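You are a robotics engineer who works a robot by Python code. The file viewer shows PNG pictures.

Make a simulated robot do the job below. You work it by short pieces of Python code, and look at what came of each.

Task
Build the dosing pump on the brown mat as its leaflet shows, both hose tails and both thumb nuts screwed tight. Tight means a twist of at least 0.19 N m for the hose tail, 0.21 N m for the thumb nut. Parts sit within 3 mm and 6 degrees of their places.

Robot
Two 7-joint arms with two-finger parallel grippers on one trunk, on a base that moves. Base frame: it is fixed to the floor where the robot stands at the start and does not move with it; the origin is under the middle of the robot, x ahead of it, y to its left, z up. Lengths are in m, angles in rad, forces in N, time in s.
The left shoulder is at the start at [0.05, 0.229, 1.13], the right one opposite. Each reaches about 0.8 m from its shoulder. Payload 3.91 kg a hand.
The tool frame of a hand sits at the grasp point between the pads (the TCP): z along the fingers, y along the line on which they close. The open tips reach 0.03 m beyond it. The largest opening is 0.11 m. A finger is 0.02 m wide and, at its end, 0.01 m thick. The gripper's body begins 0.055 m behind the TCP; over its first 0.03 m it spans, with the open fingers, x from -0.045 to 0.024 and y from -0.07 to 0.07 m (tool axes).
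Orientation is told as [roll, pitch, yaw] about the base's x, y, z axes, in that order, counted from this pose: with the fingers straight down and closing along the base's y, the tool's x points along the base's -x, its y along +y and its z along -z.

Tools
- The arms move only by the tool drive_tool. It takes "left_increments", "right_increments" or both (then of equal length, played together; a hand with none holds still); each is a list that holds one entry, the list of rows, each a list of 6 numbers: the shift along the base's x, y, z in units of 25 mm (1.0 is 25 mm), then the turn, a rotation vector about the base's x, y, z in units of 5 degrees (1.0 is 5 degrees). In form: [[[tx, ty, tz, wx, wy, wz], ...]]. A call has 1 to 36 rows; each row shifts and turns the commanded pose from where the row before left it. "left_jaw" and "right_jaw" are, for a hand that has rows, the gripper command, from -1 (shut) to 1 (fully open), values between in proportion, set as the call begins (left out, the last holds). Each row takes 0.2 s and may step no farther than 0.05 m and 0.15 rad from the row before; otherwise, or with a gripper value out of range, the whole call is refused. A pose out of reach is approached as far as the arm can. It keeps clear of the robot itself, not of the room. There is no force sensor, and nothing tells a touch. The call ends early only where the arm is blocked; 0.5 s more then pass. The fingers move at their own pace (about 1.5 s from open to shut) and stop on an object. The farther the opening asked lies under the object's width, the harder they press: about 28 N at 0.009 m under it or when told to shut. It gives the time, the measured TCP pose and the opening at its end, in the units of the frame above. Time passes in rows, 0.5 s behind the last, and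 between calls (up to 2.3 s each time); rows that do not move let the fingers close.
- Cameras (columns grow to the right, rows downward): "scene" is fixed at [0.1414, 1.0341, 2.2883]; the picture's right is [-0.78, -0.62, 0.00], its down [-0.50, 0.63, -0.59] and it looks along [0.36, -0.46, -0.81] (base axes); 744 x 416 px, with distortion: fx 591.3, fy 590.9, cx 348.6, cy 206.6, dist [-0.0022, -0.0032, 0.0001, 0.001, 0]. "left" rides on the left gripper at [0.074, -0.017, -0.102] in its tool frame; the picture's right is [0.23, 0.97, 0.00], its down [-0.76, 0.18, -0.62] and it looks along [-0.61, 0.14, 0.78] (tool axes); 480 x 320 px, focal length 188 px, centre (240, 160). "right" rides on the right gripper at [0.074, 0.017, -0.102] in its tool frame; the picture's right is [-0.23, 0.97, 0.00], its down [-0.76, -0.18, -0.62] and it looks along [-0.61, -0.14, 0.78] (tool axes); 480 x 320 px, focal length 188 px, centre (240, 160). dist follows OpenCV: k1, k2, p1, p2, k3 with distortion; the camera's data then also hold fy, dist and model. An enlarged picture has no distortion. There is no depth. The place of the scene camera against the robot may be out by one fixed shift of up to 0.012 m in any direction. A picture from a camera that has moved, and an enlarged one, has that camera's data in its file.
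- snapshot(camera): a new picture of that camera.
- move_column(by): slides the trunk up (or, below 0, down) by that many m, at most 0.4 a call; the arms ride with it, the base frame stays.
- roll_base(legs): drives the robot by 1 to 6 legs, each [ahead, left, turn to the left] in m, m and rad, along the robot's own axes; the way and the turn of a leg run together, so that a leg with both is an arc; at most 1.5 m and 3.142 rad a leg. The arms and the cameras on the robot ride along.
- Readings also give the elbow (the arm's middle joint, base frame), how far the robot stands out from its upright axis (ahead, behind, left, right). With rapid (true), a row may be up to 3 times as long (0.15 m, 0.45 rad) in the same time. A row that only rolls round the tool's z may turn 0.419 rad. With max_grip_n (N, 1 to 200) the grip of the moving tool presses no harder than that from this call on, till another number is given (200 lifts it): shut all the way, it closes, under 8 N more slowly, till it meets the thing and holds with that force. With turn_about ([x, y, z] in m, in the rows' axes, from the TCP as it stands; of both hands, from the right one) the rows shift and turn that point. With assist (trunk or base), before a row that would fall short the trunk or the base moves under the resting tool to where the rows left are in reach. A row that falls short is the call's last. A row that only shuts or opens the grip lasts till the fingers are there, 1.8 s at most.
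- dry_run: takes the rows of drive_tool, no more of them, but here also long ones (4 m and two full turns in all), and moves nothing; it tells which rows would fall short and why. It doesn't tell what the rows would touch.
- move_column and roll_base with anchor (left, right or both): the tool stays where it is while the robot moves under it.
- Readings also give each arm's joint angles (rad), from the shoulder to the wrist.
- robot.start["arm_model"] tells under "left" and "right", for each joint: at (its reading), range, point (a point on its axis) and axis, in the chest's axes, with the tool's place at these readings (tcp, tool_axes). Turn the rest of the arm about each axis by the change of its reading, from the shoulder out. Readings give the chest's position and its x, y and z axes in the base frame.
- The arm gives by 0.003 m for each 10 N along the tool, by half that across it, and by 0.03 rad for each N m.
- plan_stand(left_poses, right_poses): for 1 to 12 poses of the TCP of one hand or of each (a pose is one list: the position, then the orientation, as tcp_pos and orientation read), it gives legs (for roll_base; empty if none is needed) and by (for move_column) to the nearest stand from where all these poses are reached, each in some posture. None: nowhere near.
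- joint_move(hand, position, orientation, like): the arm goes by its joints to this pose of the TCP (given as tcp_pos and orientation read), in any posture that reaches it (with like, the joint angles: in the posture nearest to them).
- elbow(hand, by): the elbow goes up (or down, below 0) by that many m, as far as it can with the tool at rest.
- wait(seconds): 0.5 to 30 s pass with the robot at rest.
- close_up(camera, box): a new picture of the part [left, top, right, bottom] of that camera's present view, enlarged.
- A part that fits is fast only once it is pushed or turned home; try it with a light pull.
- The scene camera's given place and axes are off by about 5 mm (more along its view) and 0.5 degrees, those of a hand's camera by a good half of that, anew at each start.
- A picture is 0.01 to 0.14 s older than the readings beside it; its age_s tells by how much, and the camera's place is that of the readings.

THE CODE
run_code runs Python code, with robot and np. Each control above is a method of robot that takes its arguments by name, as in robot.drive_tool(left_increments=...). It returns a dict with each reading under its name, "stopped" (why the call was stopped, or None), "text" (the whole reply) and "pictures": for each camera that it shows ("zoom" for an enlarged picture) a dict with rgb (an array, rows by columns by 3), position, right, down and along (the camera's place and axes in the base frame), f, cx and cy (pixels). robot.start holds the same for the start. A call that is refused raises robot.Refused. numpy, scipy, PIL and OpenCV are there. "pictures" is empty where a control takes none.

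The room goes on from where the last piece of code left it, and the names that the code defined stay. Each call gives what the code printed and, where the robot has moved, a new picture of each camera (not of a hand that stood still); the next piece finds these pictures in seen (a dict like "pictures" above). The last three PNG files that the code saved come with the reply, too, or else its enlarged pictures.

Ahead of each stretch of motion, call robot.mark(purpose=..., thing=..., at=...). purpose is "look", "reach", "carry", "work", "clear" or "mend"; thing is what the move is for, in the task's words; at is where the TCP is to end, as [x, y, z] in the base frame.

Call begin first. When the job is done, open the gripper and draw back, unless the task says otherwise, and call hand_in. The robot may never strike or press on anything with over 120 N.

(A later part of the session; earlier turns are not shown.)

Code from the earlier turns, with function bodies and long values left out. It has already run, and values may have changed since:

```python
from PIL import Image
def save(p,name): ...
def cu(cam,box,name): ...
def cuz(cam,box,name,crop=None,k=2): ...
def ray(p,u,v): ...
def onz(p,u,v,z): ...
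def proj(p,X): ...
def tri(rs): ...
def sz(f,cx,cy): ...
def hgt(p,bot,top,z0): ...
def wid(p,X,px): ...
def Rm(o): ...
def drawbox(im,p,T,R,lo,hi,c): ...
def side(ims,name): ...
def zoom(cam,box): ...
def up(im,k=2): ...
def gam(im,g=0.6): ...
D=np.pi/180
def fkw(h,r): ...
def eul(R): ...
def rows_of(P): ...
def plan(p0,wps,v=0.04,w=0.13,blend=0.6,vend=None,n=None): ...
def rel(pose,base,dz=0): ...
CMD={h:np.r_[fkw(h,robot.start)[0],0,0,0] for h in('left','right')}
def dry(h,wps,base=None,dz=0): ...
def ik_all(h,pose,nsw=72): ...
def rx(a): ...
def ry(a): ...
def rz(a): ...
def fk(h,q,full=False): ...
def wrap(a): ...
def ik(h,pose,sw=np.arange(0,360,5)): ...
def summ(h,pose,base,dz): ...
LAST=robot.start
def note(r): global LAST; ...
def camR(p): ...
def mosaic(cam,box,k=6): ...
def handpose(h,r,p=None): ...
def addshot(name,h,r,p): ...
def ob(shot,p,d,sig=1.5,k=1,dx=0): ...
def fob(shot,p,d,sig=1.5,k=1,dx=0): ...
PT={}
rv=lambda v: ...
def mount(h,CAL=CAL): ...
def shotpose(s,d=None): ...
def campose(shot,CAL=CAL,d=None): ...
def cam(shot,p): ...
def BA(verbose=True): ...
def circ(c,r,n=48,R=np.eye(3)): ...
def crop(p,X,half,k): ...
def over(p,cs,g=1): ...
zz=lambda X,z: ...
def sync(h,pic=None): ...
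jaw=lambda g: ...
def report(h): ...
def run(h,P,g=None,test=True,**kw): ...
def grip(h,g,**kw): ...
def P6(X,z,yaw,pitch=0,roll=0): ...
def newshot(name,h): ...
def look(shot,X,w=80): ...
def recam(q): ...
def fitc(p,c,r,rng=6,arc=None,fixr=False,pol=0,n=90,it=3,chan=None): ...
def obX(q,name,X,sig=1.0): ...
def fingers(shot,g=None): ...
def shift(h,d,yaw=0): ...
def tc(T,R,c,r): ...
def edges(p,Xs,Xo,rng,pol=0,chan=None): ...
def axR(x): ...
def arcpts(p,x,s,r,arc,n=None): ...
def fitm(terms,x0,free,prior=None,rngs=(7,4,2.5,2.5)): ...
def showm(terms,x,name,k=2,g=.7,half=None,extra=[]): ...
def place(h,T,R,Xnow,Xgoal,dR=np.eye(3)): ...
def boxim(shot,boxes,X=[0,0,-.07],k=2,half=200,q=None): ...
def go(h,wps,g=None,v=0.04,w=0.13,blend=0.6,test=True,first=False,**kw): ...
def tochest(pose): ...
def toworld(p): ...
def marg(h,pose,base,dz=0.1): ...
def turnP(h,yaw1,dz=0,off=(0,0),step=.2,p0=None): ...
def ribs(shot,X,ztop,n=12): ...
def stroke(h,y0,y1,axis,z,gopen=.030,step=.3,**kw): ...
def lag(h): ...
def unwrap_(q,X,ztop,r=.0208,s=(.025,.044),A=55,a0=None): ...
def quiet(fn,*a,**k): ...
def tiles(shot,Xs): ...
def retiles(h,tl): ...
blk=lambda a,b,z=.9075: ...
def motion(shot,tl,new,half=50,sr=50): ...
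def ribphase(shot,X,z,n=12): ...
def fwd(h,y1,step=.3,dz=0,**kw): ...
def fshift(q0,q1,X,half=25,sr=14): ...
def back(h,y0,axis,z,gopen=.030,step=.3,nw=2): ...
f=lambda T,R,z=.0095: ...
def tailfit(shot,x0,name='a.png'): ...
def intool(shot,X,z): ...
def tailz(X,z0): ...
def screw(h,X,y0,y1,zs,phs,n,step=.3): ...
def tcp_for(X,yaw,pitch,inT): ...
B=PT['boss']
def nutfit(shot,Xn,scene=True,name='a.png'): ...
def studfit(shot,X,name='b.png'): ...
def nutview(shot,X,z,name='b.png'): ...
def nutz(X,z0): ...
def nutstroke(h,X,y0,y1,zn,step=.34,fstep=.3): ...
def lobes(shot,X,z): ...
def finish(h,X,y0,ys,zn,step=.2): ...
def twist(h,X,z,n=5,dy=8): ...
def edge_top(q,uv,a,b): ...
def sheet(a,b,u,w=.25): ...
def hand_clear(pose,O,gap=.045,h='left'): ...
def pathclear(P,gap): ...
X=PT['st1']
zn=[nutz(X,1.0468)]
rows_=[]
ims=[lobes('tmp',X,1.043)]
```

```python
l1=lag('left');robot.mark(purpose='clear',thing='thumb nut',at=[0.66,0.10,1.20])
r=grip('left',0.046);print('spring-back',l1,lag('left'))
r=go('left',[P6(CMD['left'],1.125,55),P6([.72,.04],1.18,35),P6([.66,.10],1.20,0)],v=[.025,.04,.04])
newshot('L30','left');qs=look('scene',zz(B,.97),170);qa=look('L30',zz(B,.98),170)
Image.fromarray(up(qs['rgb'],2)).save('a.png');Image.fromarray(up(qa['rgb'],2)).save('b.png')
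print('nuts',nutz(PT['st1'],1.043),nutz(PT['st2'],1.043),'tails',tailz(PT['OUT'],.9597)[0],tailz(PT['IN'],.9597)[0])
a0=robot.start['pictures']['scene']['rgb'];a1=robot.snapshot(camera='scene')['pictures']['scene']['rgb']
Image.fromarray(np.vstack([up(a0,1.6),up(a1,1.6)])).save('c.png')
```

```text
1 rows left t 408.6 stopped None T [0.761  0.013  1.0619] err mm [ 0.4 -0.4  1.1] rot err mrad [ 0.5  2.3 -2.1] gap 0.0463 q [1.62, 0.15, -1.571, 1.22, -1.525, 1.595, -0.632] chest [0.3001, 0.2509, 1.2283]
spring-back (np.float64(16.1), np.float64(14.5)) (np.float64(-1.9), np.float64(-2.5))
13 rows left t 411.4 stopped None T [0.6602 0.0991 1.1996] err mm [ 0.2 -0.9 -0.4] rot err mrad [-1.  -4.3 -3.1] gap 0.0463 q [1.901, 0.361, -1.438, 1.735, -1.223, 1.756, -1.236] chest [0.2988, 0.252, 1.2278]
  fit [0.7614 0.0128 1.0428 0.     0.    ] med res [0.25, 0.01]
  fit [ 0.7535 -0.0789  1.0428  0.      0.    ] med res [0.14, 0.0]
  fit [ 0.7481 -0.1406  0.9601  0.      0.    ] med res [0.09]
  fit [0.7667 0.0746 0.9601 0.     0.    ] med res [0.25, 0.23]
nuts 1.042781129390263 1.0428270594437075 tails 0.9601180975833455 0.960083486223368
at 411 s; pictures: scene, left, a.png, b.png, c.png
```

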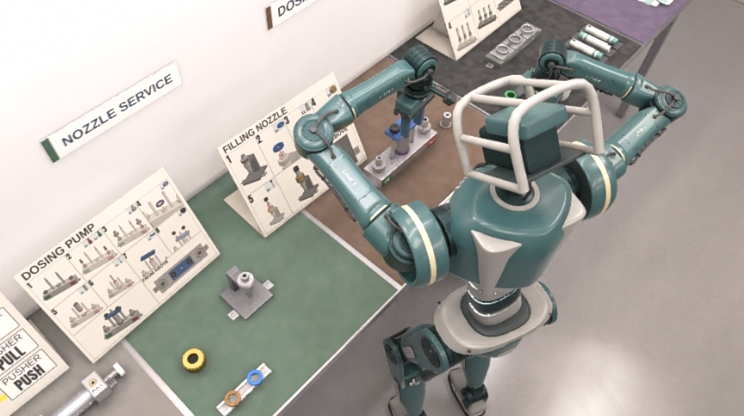

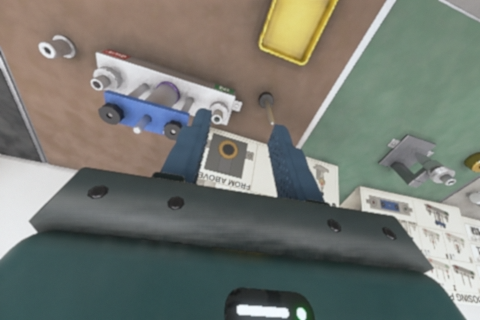

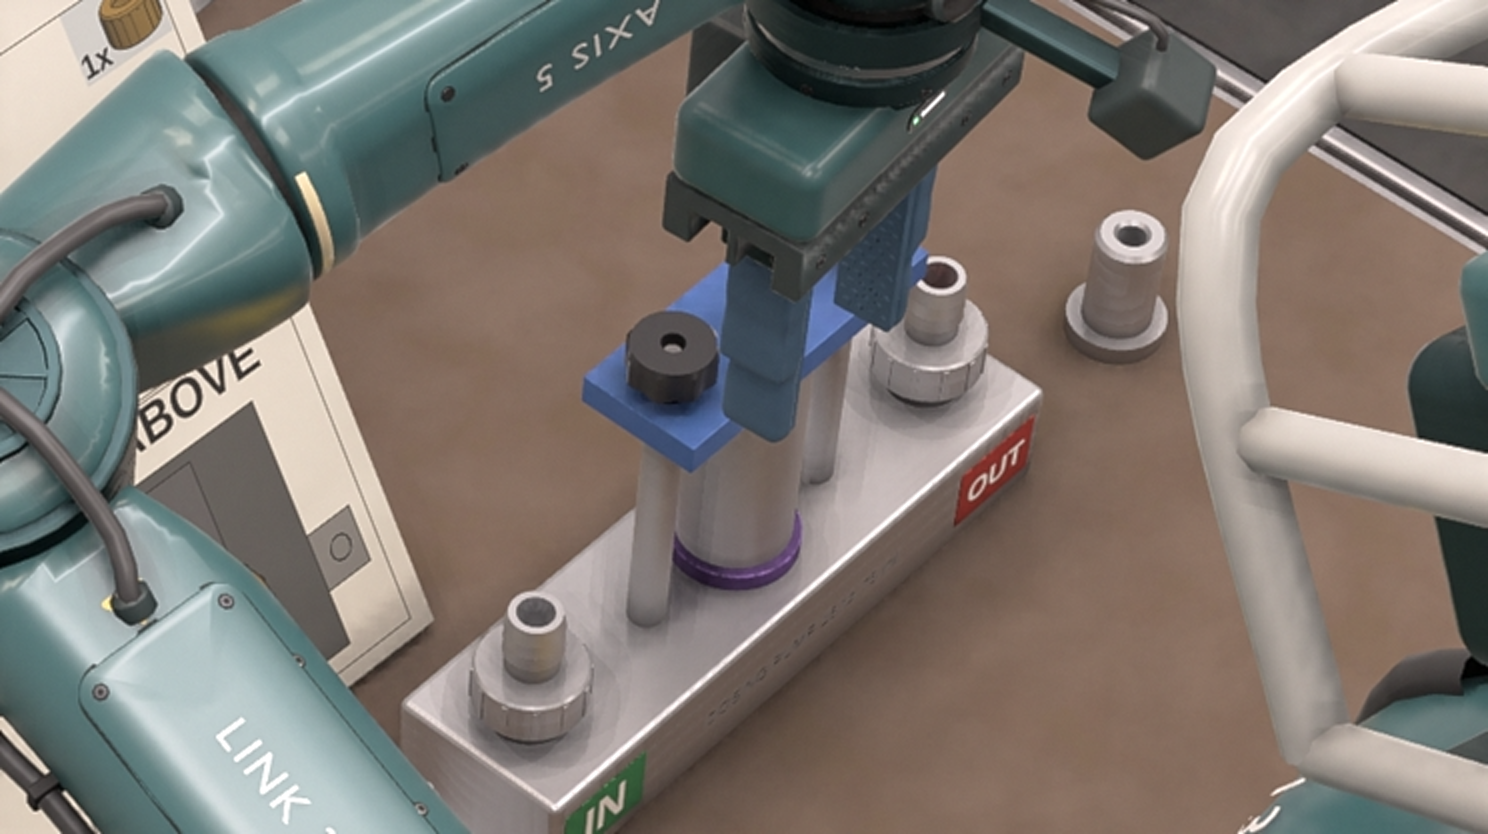

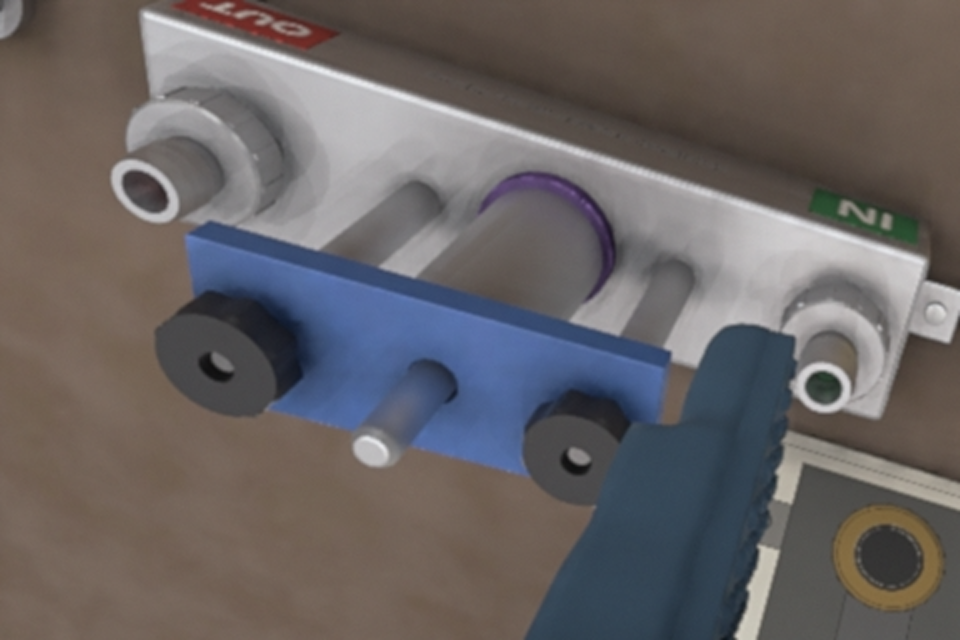

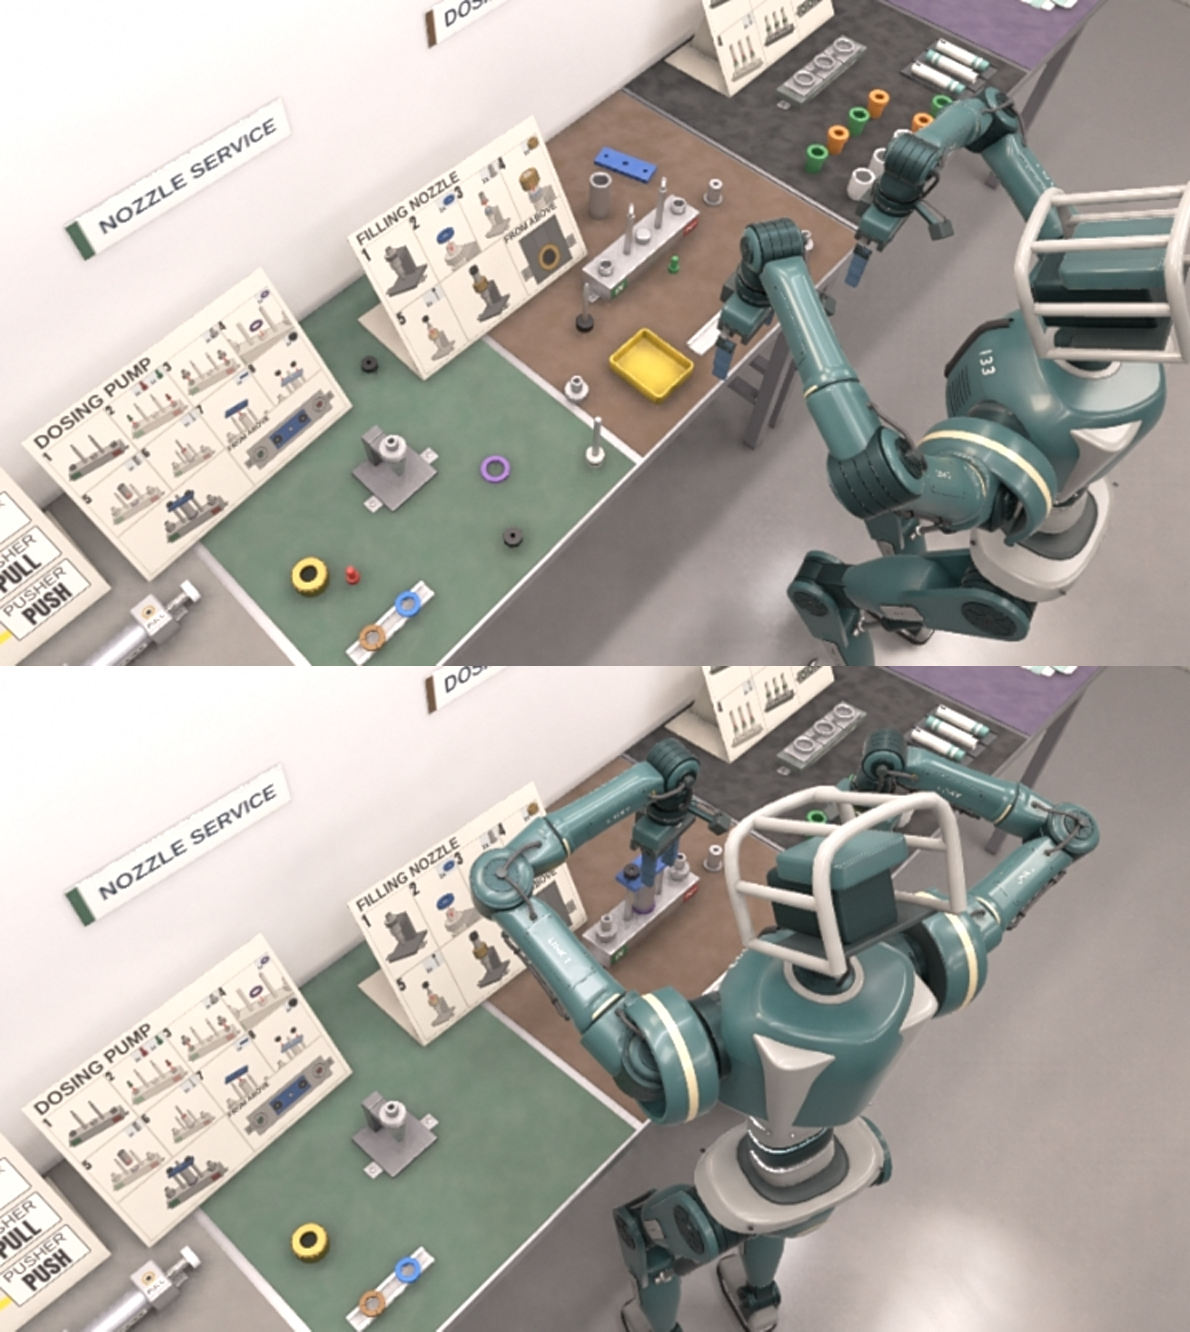

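Request:
hand_in()

```text
Handed in.
```

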